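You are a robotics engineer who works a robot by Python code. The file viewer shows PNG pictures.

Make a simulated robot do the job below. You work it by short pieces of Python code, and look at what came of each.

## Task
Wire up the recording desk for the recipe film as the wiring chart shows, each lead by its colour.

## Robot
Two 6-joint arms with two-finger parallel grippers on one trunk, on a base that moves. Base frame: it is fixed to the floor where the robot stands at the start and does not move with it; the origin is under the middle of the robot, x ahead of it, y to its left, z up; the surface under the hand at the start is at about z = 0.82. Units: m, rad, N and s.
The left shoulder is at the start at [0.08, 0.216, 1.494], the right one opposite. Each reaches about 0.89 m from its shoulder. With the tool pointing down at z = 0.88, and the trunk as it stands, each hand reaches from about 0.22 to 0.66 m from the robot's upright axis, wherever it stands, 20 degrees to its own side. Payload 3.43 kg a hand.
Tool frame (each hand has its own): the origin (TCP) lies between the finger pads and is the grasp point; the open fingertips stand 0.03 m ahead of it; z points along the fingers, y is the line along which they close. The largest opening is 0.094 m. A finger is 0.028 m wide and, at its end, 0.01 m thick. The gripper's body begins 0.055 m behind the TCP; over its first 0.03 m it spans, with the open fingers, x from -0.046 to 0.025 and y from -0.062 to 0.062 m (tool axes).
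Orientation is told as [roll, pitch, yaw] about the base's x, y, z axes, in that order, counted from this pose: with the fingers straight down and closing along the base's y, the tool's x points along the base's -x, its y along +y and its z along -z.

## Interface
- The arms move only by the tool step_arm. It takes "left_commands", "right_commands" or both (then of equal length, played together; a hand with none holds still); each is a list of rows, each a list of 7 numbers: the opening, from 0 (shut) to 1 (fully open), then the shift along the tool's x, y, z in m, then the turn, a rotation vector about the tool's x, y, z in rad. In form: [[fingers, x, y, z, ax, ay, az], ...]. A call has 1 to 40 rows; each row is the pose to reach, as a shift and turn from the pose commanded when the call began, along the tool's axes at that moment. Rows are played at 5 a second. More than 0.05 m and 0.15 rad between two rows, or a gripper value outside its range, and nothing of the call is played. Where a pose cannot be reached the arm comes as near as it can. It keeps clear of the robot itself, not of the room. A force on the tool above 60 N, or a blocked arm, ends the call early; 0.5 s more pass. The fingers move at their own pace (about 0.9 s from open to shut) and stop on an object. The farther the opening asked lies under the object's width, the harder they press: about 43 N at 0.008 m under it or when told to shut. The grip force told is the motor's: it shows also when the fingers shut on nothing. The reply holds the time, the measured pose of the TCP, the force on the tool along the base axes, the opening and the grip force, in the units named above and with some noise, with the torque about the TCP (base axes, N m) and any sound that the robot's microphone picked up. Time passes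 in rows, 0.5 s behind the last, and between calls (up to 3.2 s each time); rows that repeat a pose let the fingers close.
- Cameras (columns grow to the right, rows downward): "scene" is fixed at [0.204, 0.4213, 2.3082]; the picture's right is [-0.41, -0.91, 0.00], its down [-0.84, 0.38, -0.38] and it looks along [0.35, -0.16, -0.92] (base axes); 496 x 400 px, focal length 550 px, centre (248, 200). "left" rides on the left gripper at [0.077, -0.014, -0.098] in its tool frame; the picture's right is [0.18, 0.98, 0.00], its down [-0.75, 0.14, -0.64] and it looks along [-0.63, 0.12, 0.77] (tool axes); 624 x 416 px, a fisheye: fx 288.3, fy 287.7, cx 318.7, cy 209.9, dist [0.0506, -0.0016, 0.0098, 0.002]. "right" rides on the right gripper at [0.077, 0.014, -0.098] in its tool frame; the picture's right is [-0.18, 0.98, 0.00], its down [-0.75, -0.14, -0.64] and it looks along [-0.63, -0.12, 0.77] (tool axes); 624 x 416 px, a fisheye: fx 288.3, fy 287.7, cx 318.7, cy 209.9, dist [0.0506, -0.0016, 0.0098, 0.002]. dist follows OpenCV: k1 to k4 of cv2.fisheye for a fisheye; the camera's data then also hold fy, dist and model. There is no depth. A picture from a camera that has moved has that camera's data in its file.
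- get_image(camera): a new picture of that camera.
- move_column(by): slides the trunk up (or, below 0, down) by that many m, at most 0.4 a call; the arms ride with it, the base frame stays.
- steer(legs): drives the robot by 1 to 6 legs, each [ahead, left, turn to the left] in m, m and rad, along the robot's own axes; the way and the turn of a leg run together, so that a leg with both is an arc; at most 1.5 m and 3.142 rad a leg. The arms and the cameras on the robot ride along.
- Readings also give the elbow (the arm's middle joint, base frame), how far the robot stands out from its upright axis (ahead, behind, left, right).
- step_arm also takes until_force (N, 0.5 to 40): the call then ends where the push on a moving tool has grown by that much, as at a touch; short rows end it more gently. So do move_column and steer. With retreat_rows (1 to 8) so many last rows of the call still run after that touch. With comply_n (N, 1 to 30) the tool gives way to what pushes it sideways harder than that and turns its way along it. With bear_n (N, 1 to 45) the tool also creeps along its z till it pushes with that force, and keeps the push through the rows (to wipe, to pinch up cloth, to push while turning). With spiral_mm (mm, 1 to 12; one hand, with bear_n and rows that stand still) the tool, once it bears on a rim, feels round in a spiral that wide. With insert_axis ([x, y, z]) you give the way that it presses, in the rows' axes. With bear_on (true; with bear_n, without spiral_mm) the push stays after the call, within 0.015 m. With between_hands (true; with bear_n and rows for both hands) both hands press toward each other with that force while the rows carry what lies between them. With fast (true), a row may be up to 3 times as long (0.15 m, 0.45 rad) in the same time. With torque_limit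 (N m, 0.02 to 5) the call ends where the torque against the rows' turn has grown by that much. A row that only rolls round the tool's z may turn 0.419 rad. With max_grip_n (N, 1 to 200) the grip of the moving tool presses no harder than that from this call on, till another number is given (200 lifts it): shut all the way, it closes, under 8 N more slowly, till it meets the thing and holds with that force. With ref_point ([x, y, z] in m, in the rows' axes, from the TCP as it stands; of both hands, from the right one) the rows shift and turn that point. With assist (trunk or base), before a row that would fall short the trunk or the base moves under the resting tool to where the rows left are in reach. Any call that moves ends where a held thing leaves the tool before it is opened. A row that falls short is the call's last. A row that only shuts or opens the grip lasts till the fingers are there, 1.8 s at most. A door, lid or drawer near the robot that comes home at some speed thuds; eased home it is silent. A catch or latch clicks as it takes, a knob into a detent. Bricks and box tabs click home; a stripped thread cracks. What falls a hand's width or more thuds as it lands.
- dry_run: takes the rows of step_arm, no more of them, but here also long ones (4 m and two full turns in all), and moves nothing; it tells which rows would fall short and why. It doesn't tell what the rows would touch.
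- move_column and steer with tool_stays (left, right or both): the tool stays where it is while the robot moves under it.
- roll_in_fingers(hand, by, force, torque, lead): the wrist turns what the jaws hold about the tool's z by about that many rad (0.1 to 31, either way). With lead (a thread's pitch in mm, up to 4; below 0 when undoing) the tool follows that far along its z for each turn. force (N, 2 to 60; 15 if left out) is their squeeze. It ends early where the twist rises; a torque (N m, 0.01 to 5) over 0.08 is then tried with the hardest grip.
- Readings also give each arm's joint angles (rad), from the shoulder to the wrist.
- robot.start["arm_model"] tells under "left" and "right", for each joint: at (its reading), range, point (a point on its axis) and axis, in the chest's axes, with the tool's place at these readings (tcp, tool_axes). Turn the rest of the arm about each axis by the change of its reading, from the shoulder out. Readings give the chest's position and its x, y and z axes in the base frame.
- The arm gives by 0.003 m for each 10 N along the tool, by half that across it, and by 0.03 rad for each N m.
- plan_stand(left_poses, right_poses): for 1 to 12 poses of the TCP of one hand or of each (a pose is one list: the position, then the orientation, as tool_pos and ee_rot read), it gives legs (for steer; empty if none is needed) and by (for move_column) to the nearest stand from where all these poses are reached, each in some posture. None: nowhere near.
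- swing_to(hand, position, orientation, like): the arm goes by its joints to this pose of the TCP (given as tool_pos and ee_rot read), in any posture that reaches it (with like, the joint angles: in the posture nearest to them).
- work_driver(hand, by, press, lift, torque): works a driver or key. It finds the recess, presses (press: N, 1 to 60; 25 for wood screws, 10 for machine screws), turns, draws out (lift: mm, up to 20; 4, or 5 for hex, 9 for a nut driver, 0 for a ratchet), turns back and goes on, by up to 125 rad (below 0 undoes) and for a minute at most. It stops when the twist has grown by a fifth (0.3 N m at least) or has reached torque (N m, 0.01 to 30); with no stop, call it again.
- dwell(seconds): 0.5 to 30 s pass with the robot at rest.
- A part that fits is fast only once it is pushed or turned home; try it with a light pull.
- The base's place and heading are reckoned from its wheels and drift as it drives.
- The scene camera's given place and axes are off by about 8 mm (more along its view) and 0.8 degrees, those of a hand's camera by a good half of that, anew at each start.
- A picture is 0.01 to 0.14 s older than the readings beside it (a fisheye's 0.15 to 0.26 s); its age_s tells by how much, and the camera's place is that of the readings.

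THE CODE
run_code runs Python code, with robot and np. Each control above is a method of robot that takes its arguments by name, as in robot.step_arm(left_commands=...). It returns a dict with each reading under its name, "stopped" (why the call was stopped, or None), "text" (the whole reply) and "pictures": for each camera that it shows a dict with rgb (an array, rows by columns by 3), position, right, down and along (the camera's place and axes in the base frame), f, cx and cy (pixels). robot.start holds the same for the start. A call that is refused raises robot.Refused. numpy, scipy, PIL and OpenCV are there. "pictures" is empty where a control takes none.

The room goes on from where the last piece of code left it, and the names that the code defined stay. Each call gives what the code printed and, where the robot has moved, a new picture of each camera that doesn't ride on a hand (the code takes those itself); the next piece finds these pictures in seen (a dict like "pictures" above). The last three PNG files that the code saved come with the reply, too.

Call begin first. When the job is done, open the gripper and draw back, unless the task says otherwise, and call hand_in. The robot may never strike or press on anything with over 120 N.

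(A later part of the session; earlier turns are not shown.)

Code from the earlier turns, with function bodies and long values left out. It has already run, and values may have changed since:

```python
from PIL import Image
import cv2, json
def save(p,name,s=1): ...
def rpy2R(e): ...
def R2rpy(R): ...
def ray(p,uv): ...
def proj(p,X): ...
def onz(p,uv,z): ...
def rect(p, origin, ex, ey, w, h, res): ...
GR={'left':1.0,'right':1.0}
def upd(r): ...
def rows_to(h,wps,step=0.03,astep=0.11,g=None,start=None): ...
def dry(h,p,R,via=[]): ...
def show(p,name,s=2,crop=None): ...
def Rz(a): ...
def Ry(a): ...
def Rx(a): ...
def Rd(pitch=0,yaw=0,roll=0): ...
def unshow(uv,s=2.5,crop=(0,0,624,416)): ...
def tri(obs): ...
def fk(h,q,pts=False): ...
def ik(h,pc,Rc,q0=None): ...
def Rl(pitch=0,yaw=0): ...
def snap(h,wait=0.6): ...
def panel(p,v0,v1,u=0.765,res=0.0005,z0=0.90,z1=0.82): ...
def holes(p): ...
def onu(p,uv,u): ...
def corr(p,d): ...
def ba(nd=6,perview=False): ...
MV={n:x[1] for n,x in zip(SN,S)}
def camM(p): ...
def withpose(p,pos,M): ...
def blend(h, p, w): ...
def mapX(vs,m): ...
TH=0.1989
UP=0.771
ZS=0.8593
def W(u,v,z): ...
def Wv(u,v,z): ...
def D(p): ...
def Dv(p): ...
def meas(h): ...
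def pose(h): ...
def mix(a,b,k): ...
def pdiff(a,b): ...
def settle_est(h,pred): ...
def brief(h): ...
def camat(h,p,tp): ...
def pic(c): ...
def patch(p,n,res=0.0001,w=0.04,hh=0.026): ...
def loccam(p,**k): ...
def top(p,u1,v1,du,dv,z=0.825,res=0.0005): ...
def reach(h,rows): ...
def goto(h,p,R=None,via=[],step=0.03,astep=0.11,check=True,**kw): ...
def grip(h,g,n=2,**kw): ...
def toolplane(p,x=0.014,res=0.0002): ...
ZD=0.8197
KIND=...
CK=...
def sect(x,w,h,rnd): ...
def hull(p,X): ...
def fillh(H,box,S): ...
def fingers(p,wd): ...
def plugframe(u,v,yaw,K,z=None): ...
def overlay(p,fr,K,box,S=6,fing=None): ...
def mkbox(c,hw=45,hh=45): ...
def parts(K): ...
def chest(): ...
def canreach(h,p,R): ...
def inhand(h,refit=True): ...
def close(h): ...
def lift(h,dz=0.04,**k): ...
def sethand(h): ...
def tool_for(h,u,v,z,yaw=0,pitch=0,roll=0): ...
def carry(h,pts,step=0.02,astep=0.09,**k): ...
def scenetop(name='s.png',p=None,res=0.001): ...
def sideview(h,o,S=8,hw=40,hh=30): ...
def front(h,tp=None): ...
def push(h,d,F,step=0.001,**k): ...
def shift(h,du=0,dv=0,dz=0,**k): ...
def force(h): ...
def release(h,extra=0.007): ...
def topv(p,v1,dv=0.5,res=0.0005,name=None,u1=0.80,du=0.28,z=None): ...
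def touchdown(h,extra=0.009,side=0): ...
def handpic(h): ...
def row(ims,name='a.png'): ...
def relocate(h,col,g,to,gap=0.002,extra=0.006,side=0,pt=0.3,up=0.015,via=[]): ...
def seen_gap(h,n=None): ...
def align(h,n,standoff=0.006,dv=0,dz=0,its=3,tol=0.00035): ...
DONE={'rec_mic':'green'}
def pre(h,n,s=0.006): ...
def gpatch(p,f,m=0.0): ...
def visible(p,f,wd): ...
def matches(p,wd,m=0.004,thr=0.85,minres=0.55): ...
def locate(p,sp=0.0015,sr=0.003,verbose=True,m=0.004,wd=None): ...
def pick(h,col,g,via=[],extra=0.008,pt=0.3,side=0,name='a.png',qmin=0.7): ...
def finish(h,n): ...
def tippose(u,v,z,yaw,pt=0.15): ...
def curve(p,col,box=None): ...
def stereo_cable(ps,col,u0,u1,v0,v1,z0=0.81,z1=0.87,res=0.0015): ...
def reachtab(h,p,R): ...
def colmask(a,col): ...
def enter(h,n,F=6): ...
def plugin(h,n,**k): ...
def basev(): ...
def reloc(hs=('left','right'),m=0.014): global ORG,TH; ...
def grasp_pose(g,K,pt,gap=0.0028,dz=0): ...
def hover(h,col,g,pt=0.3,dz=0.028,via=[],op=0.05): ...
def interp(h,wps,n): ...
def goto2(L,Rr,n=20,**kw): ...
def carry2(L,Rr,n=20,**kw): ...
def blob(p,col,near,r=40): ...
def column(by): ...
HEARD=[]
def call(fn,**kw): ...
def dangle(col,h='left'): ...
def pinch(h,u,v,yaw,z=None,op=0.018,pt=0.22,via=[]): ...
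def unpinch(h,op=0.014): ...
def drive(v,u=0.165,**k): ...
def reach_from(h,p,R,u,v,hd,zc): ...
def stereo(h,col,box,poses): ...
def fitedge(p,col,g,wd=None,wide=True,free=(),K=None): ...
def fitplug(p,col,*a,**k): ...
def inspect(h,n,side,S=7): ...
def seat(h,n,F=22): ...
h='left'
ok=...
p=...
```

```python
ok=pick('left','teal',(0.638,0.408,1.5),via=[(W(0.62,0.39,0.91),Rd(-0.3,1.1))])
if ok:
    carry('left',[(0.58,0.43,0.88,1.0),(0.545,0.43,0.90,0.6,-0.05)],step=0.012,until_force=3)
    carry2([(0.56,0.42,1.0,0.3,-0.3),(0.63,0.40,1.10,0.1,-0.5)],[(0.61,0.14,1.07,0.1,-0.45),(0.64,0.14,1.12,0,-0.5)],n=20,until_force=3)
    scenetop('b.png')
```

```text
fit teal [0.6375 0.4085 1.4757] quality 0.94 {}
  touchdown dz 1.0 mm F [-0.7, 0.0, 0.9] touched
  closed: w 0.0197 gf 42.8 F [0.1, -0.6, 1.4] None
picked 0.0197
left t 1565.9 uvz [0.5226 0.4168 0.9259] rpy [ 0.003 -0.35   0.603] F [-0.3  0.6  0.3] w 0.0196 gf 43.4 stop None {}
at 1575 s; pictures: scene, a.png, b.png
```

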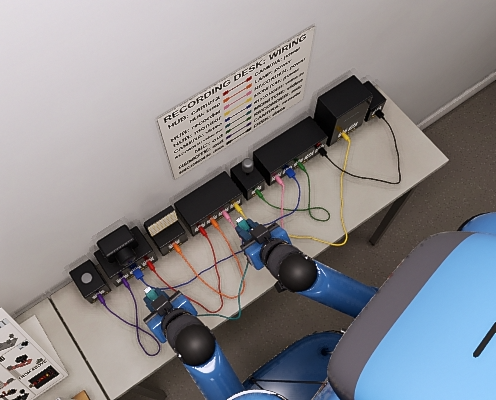

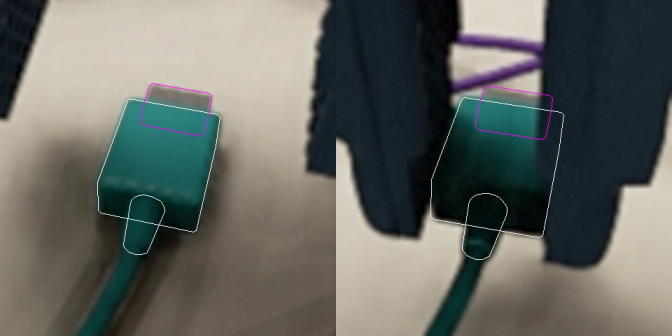

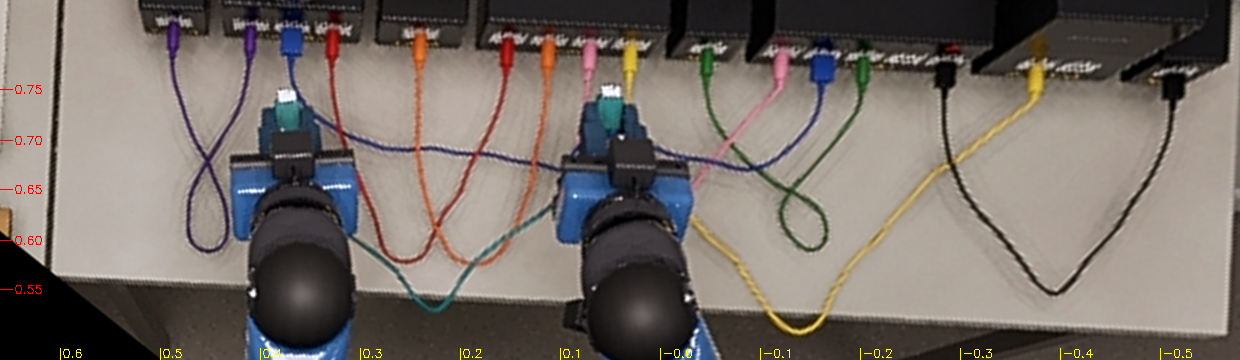

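```python
b=basev()[1]
carry2([(0.68,b+0.13,1.13,0,-0.5)],[(0.68,b-0.12,1.13,0,-0.5)],n=12)
drive(-0.28,u=0.165)
carry2([(0.70,-0.18,1.07,0,-0.4),(0.71,-0.185,0.93,0,0)],[(0.70,-0.39,1.07,0,-0.35),(0.71,-0.385,0.93,0,0)],n=20)
ok=reloc(m=0.018)
if ok:
    carry('left',[(0.745,MV['rec_vout'],0.878,0),pre('left','rec_vout',0.007)],step=0.012,verbose=False)
    ok=plugin('left','rec_vout',standoff=0.007)
if ok:
    goto('left',W(0.62,-0.06,0.99),Rd(-0.4),via=[(W(0.66,-0.19,0.97),Rd(-0.35))],g=1.0,verbose=False)
    carry('right',[(0.745,MV['mon_video'],0.878,0),pre('right','mon_video',0.007)],step=0.012,verbose=False)
    ok=plugin('right','mon_video',standoff=0.007)
if ok: goto('right',W(0.62,-0.42,0.99),Rd(-0.42),g=1.0,verbose=False)
scenetop('b.png'); print(DONE,len(DONE)); print(HEARD)
```

```text
base [ 0.1641 -0.2864  0.    ] heading off -0.0002 None
  reloc 13 labels; shift mm [-1.8  5.4] yaw 0.0079 res 0.1
  reloc 13 labels; shift mm [ 0. -0.] yaw 0.0001 res 0.1
  align 4 holes, err [-1.9  0.2  0.4 -2.4  1.4  0.5]
  align 4 holes, err [ 0.5  0.6 -0.4 -2.4  1.1  0.5]
  align 4 holes, err [ 0.1 -0.3  0.2 -2.3  0.9  0.5]
  push: gap 6.8 mm F [-0.2  0.7 -0.5] M [-0.03  0.01  0.01] stopped []
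  seen: gap 6.8 side 0.2 up -0.3 (6 holes) F [ 0.  -0.2 -2.8]
  HEARD snap
  push: gap 0.9 mm F [-5.4  1.6 -0.1] M [0.02 0.07 0.04] stopped ['heard: snap']
  seen: gap 0.7 side -0.1 up -0.3 (5 holes) F [-7.5 -1.1 -0.2]
  heard snap F now -0.9
  released F [0.5, -0.7, -0.3] None None
DONE rec_vout teal
  align 4 holes, err [ 0.8 -1.  -0.6 -4.5 -0.8  0.8]
  align 4 holes, err [-0.1  1.  -0.1 -4.5 -0.   0.9]
  align 4 holes, err [-0.1  0.8  0.5  2.2 -3.4  0.5]
  align 4 holes, err [ 0.2  0.8  0.3  2.2 -3.4  0.4]
  push: gap 5.6 mm F [-1.4  0.1  0.2] M [-0.02  0.07  0.02] stopped []
  seen: gap 6.6 side 0.5 up -0.1 (4 holes) F [-1.2  0.4 -0.8]
  HEARD snap
  push: gap -0.0 mm F [-5.6 -1.2  1.1] M [-0.08  0.12 -0.05] stopped ['heard: snap']
  seen: gap 0.2 side 0.3 up -0.1 (4 holes) F [-6.9 -1.7  1.1]
  heard snap F now -3.0
  released F [0.3, -0.1, 0.2] None None
DONE mon_video teal
{'rec_mic': 'green', 'mic': 'green', 'hub_rec': 'pink', 'rec_power': 'pink', 'rec_vin': 'blue', 'cam_video': 'blue', 'hub_cam': 'red', 'cam_power': 'red', 'hub_lamp': 'orange', 'lamp': 'orange', 'remote': 'purple', 'cam_remote': 'purple', 'hub_mon': 'yellow', 'mon_power': 'yellow', 'disk': 'black', 'rec_disk': 'black', 'rec_vout': 'teal', 'mon_video': 'teal'} 18
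[(837.0, 'snap'), (859.8, 'snap'), (1062.8, 'snap'), (1085.1, 'snap'), (1183.1, 'snap'), (1249.5, 'snap'), (1439.2, 'snap'), (1475.4, 'snap'), (1599.6, 'snap'), (1621.2, 'snap')]
at 1628 s; pictures: scene, b.png
```

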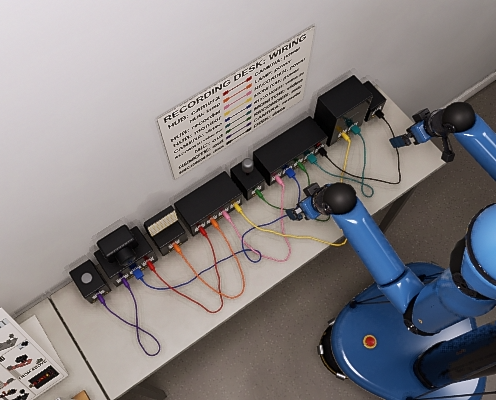

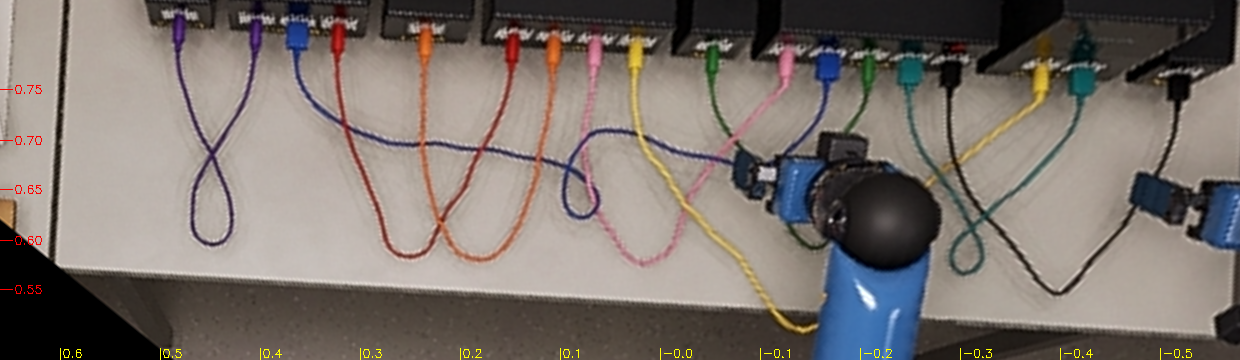

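```python
def check(h,names,v,yaw,S=5):
    goto(h,W(0.685,v,0.945),Rd(-0.3,yaw),g=1.0,verbose=False,via=[(W(0.65,v,0.97),Rd(-0.38,yaw*0.5))])
    p=snap(h); t,k=locate(p,verbose=False,m=0.006); q=camat(h,p,t); ims=[]
    for n in names:
        K=KIND[CK[DONE[n]]]; box=mkbox(proj(q,W(UP-0.014,MV[n],ZS))[0],28,22)
        a=overlay(q,None,K,box,S); H=hull(q,W(UP,MV[n],ZS)+parts(K)['body']@Rz(TH).T)
        pts=np.round((H-np.array(box[:2])+.5)*S-.5); pts=np.array([a.shape[1]-1,a.shape[0]-1])-pts
        cv2.polylines(a,[pts.astype(np.int32)],True,(255,255,255),1); cv2.putText(a,n,(4,14),0,0.5,(0,255,255),1); ims.append(a)
    print(names,k); return ims
I=check('right',['mon_power','mon_video','disk'],-0.47,0.9)
I+=check('right',['rec_mic','rec_vout','rec_disk'],-0.28,0.9)
pm=None
goto('right',W(0.62,-0.40,1.03),Rd(-0.6),verbose=False); pm=snap('right')
I+=check('left',['mic','rec_power','rec_vin'],0.02,-0.9)
goto('left',W(0.62,-0.02,0.99),Rd(-0.42),verbose=False)
Image.fromarray(np.vstack([np.hstack(I[i:i+3]) for i in(0,3,6)])).save('a.png'); show(pm,'b.png',1.5,crop=(60,0,564,270))
```

```text
['mon_power', 'mon_video', 'disk'] 0
['rec_mic', 'rec_vout', 'rec_disk'] 3
['mic', 'rec_power', 'rec_vin'] 3
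at 1643 s; pictures: scene, a.png, b.png
```

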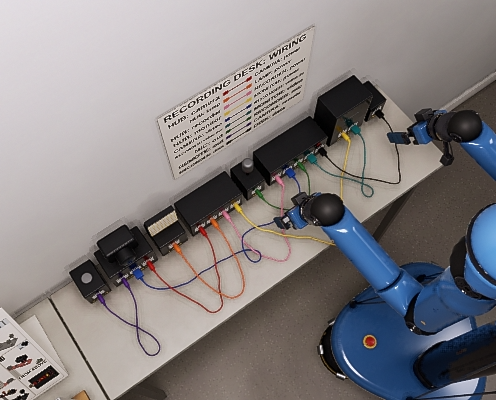

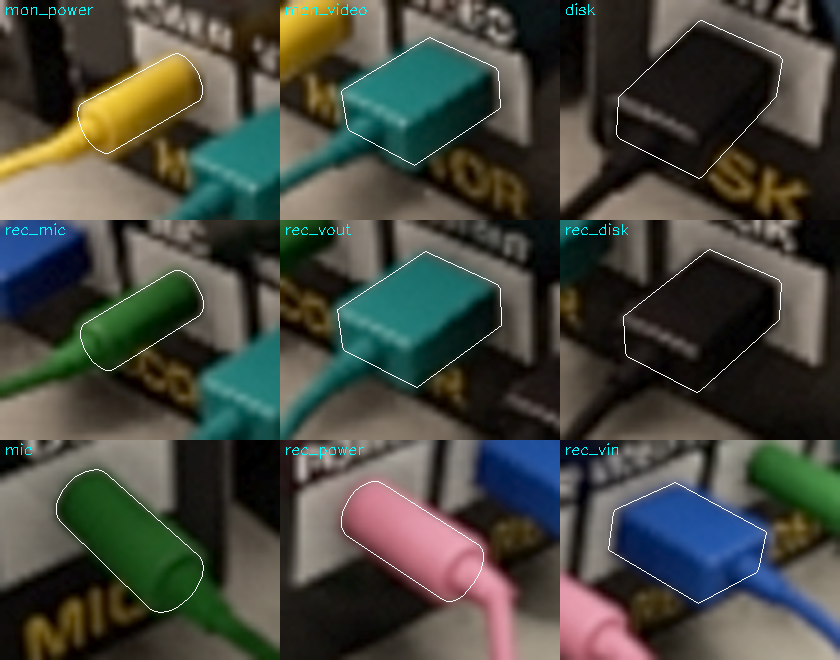

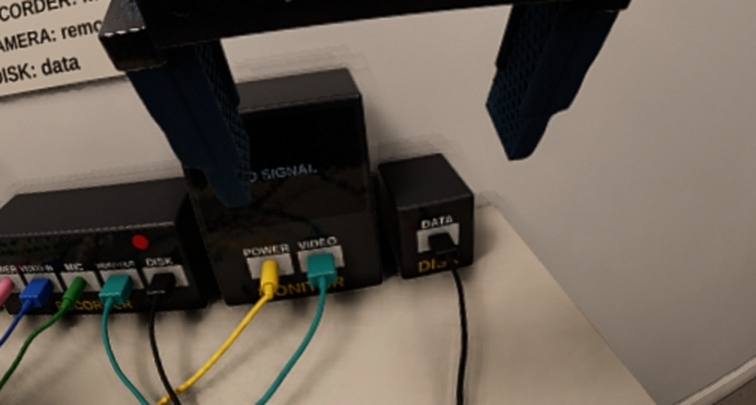

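```python
b=basev()[1]
goto2([(W(0.62,b+0.25,0.99),Rd(-0.42))],[(W(0.62,b-0.10,0.99),Rd(-0.42))],n=8)
drive(0.10,u=0.165); reloc(m=0.018)
I=check('right',['hub_lamp','hub_rec','hub_mon'],0.03,0.9)
goto('right',W(0.62,-0.10,0.99),Rd(-0.42),verbose=False)
I+=check('left',['cam_power','lamp','hub_cam'],0.20,0.9)[:2]
I+=check('left',['hub_cam'],0.27,-0.9)
I+=check('left',['remote','cam_remote','cam_video'],0.36,0.9)
goto('left',W(0.60,0.33,1.0),Rd(-0.45),verbose=False)
Image.fromarray(np.vstack([np.hstack(I[i:i+3]) for i in(0,3,6)])).save('a.png')
p=snap('left'); q=snap('right')
Image.fromarray(np.vstack([np.asarray(p['rgb'])[100:250,40:600][::-1,::-1],np.asarray(q['rgb'])[100:250,20:580][::-1,::-1]]).astype(np.uint8)).resize((1260,675),Image.LANCZOS).save('b.png')
```

```text
base [0.1655 0.0947 0.    ] heading off -0.0032 None
  reloc 14 labels; shift mm [-1.5  2.3] yaw 0.0037 res 0.09
  reloc 16 labels; shift mm [0. 0.] yaw -0.0 res 0.08
['hub_lamp', 'hub_rec', 'hub_mon'] 3
['cam_power', 'lamp', 'hub_cam'] 3
['hub_cam'] 2
['remote', 'cam_remote', 'cam_video'] 3
at 1671 s; pictures: scene, a.png, b.png
```

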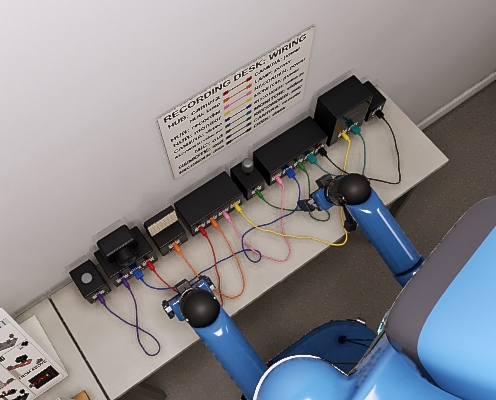

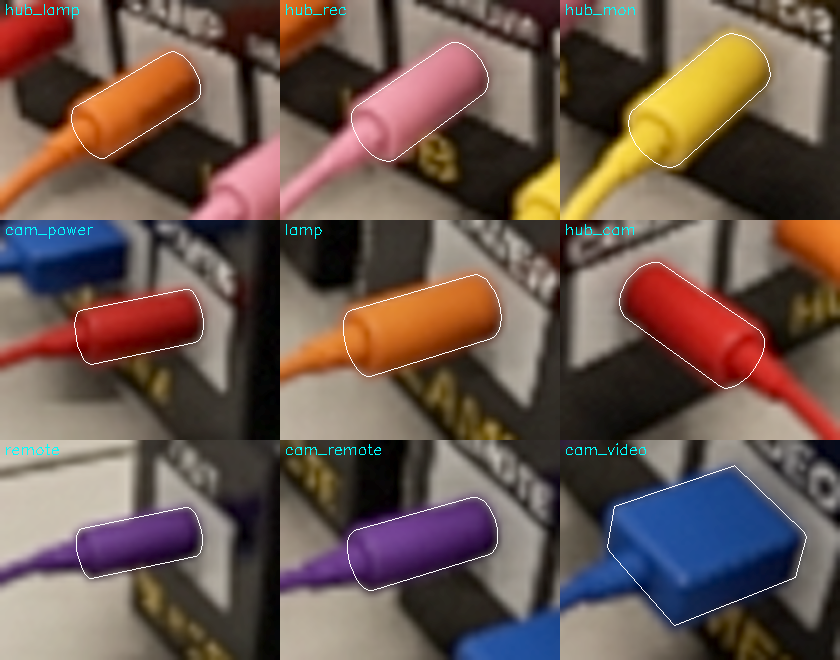

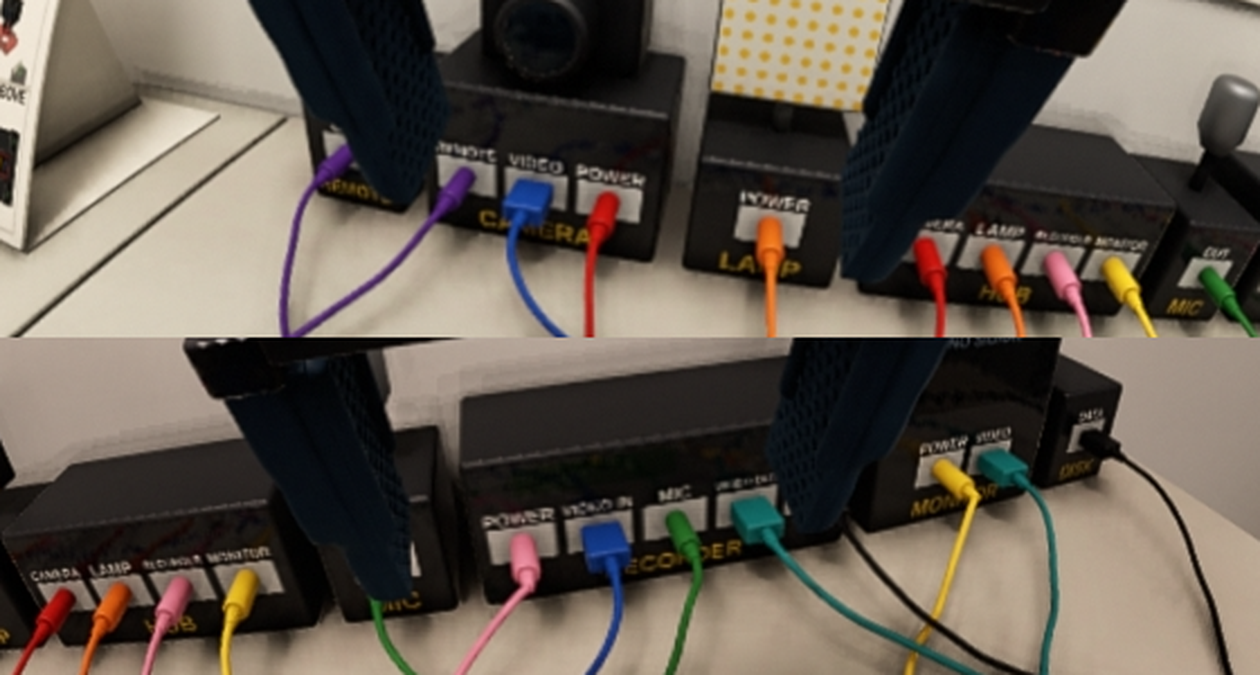

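```python
b=basev()[1]
goto2([(W(0.62,b+0.20,1.06),Rd(-0.6))],[(W(0.62,b-0.20,1.06),Rd(-0.6))],n=8)
drive(0.0,u=-0.08); robot.dwell(seconds=2)
for h in GR: brief(h)
s_=pic('scene'); a=np.asarray(s_['rgb'])[60:400,0:470].astype(np.uint8); Image.fromarray(a).resize((1175,850),Image.LANCZOS).save('a.png'); print(HEARD[-3:])
```

```text
base [-0.0764  0.0022  0.    ] heading off -0.0129 None
left t 1675.3 uvz [0.377  0.1974 1.0617] rpy [-0.002 -0.599 -0.004] F [0.8 0.2 0. ] w 0.0941 gf 0.0 stop None {}
right t 1675.3 uvz [ 0.3762 -0.2023  1.0615] rpy [ 0.003 -0.6   -0.001] F [ 0.9 -0.5 -0.6] w 0.0936 gf 0.1 stop None {}
[(1475.4, 'snap'), (1599.6, 'snap'), (1621.2, 'snap')]
at 1677 s; pictures: scene, a.png
```

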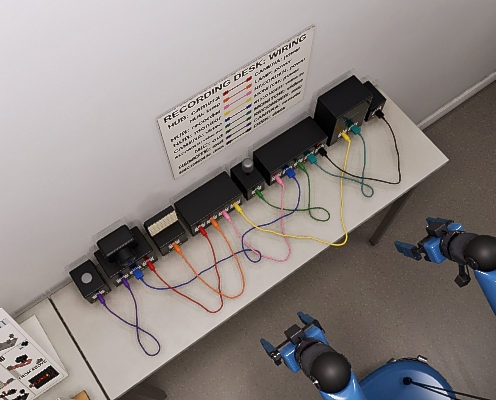

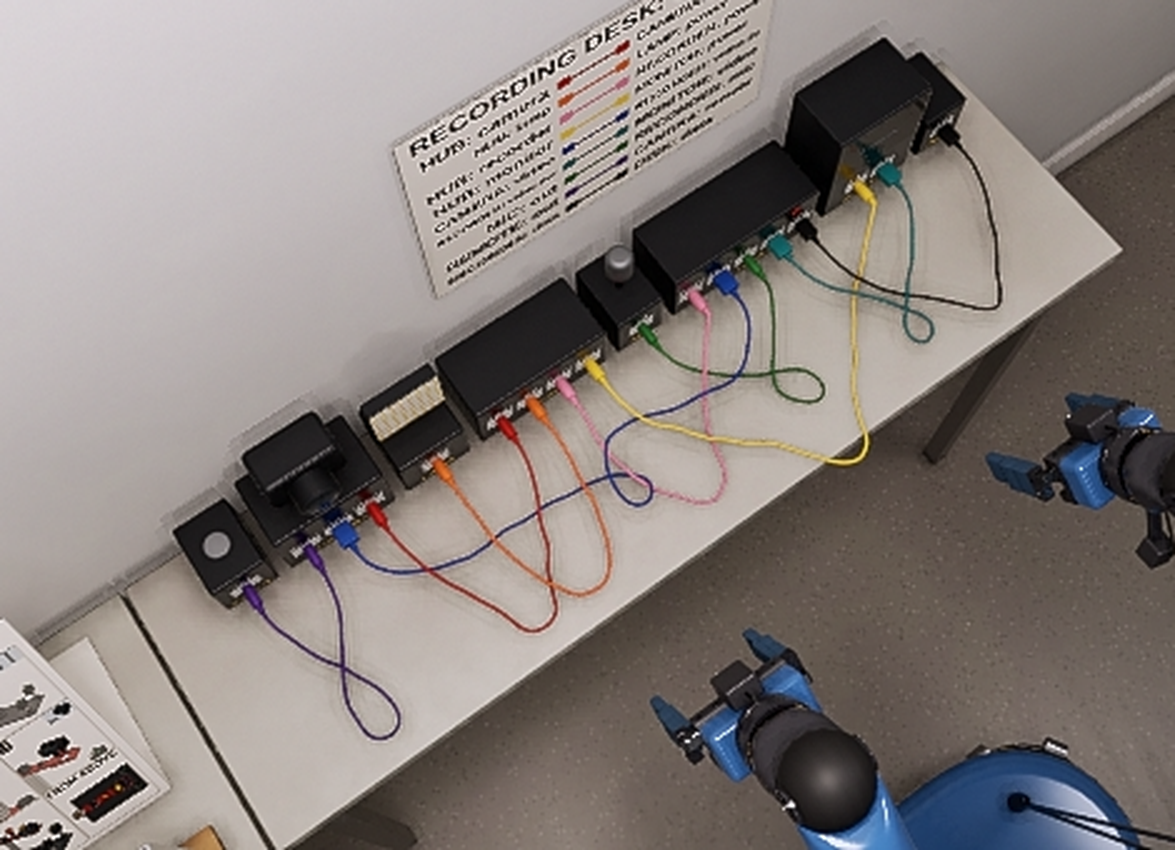

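Request:
hand_in()

```text
Handed in.
```

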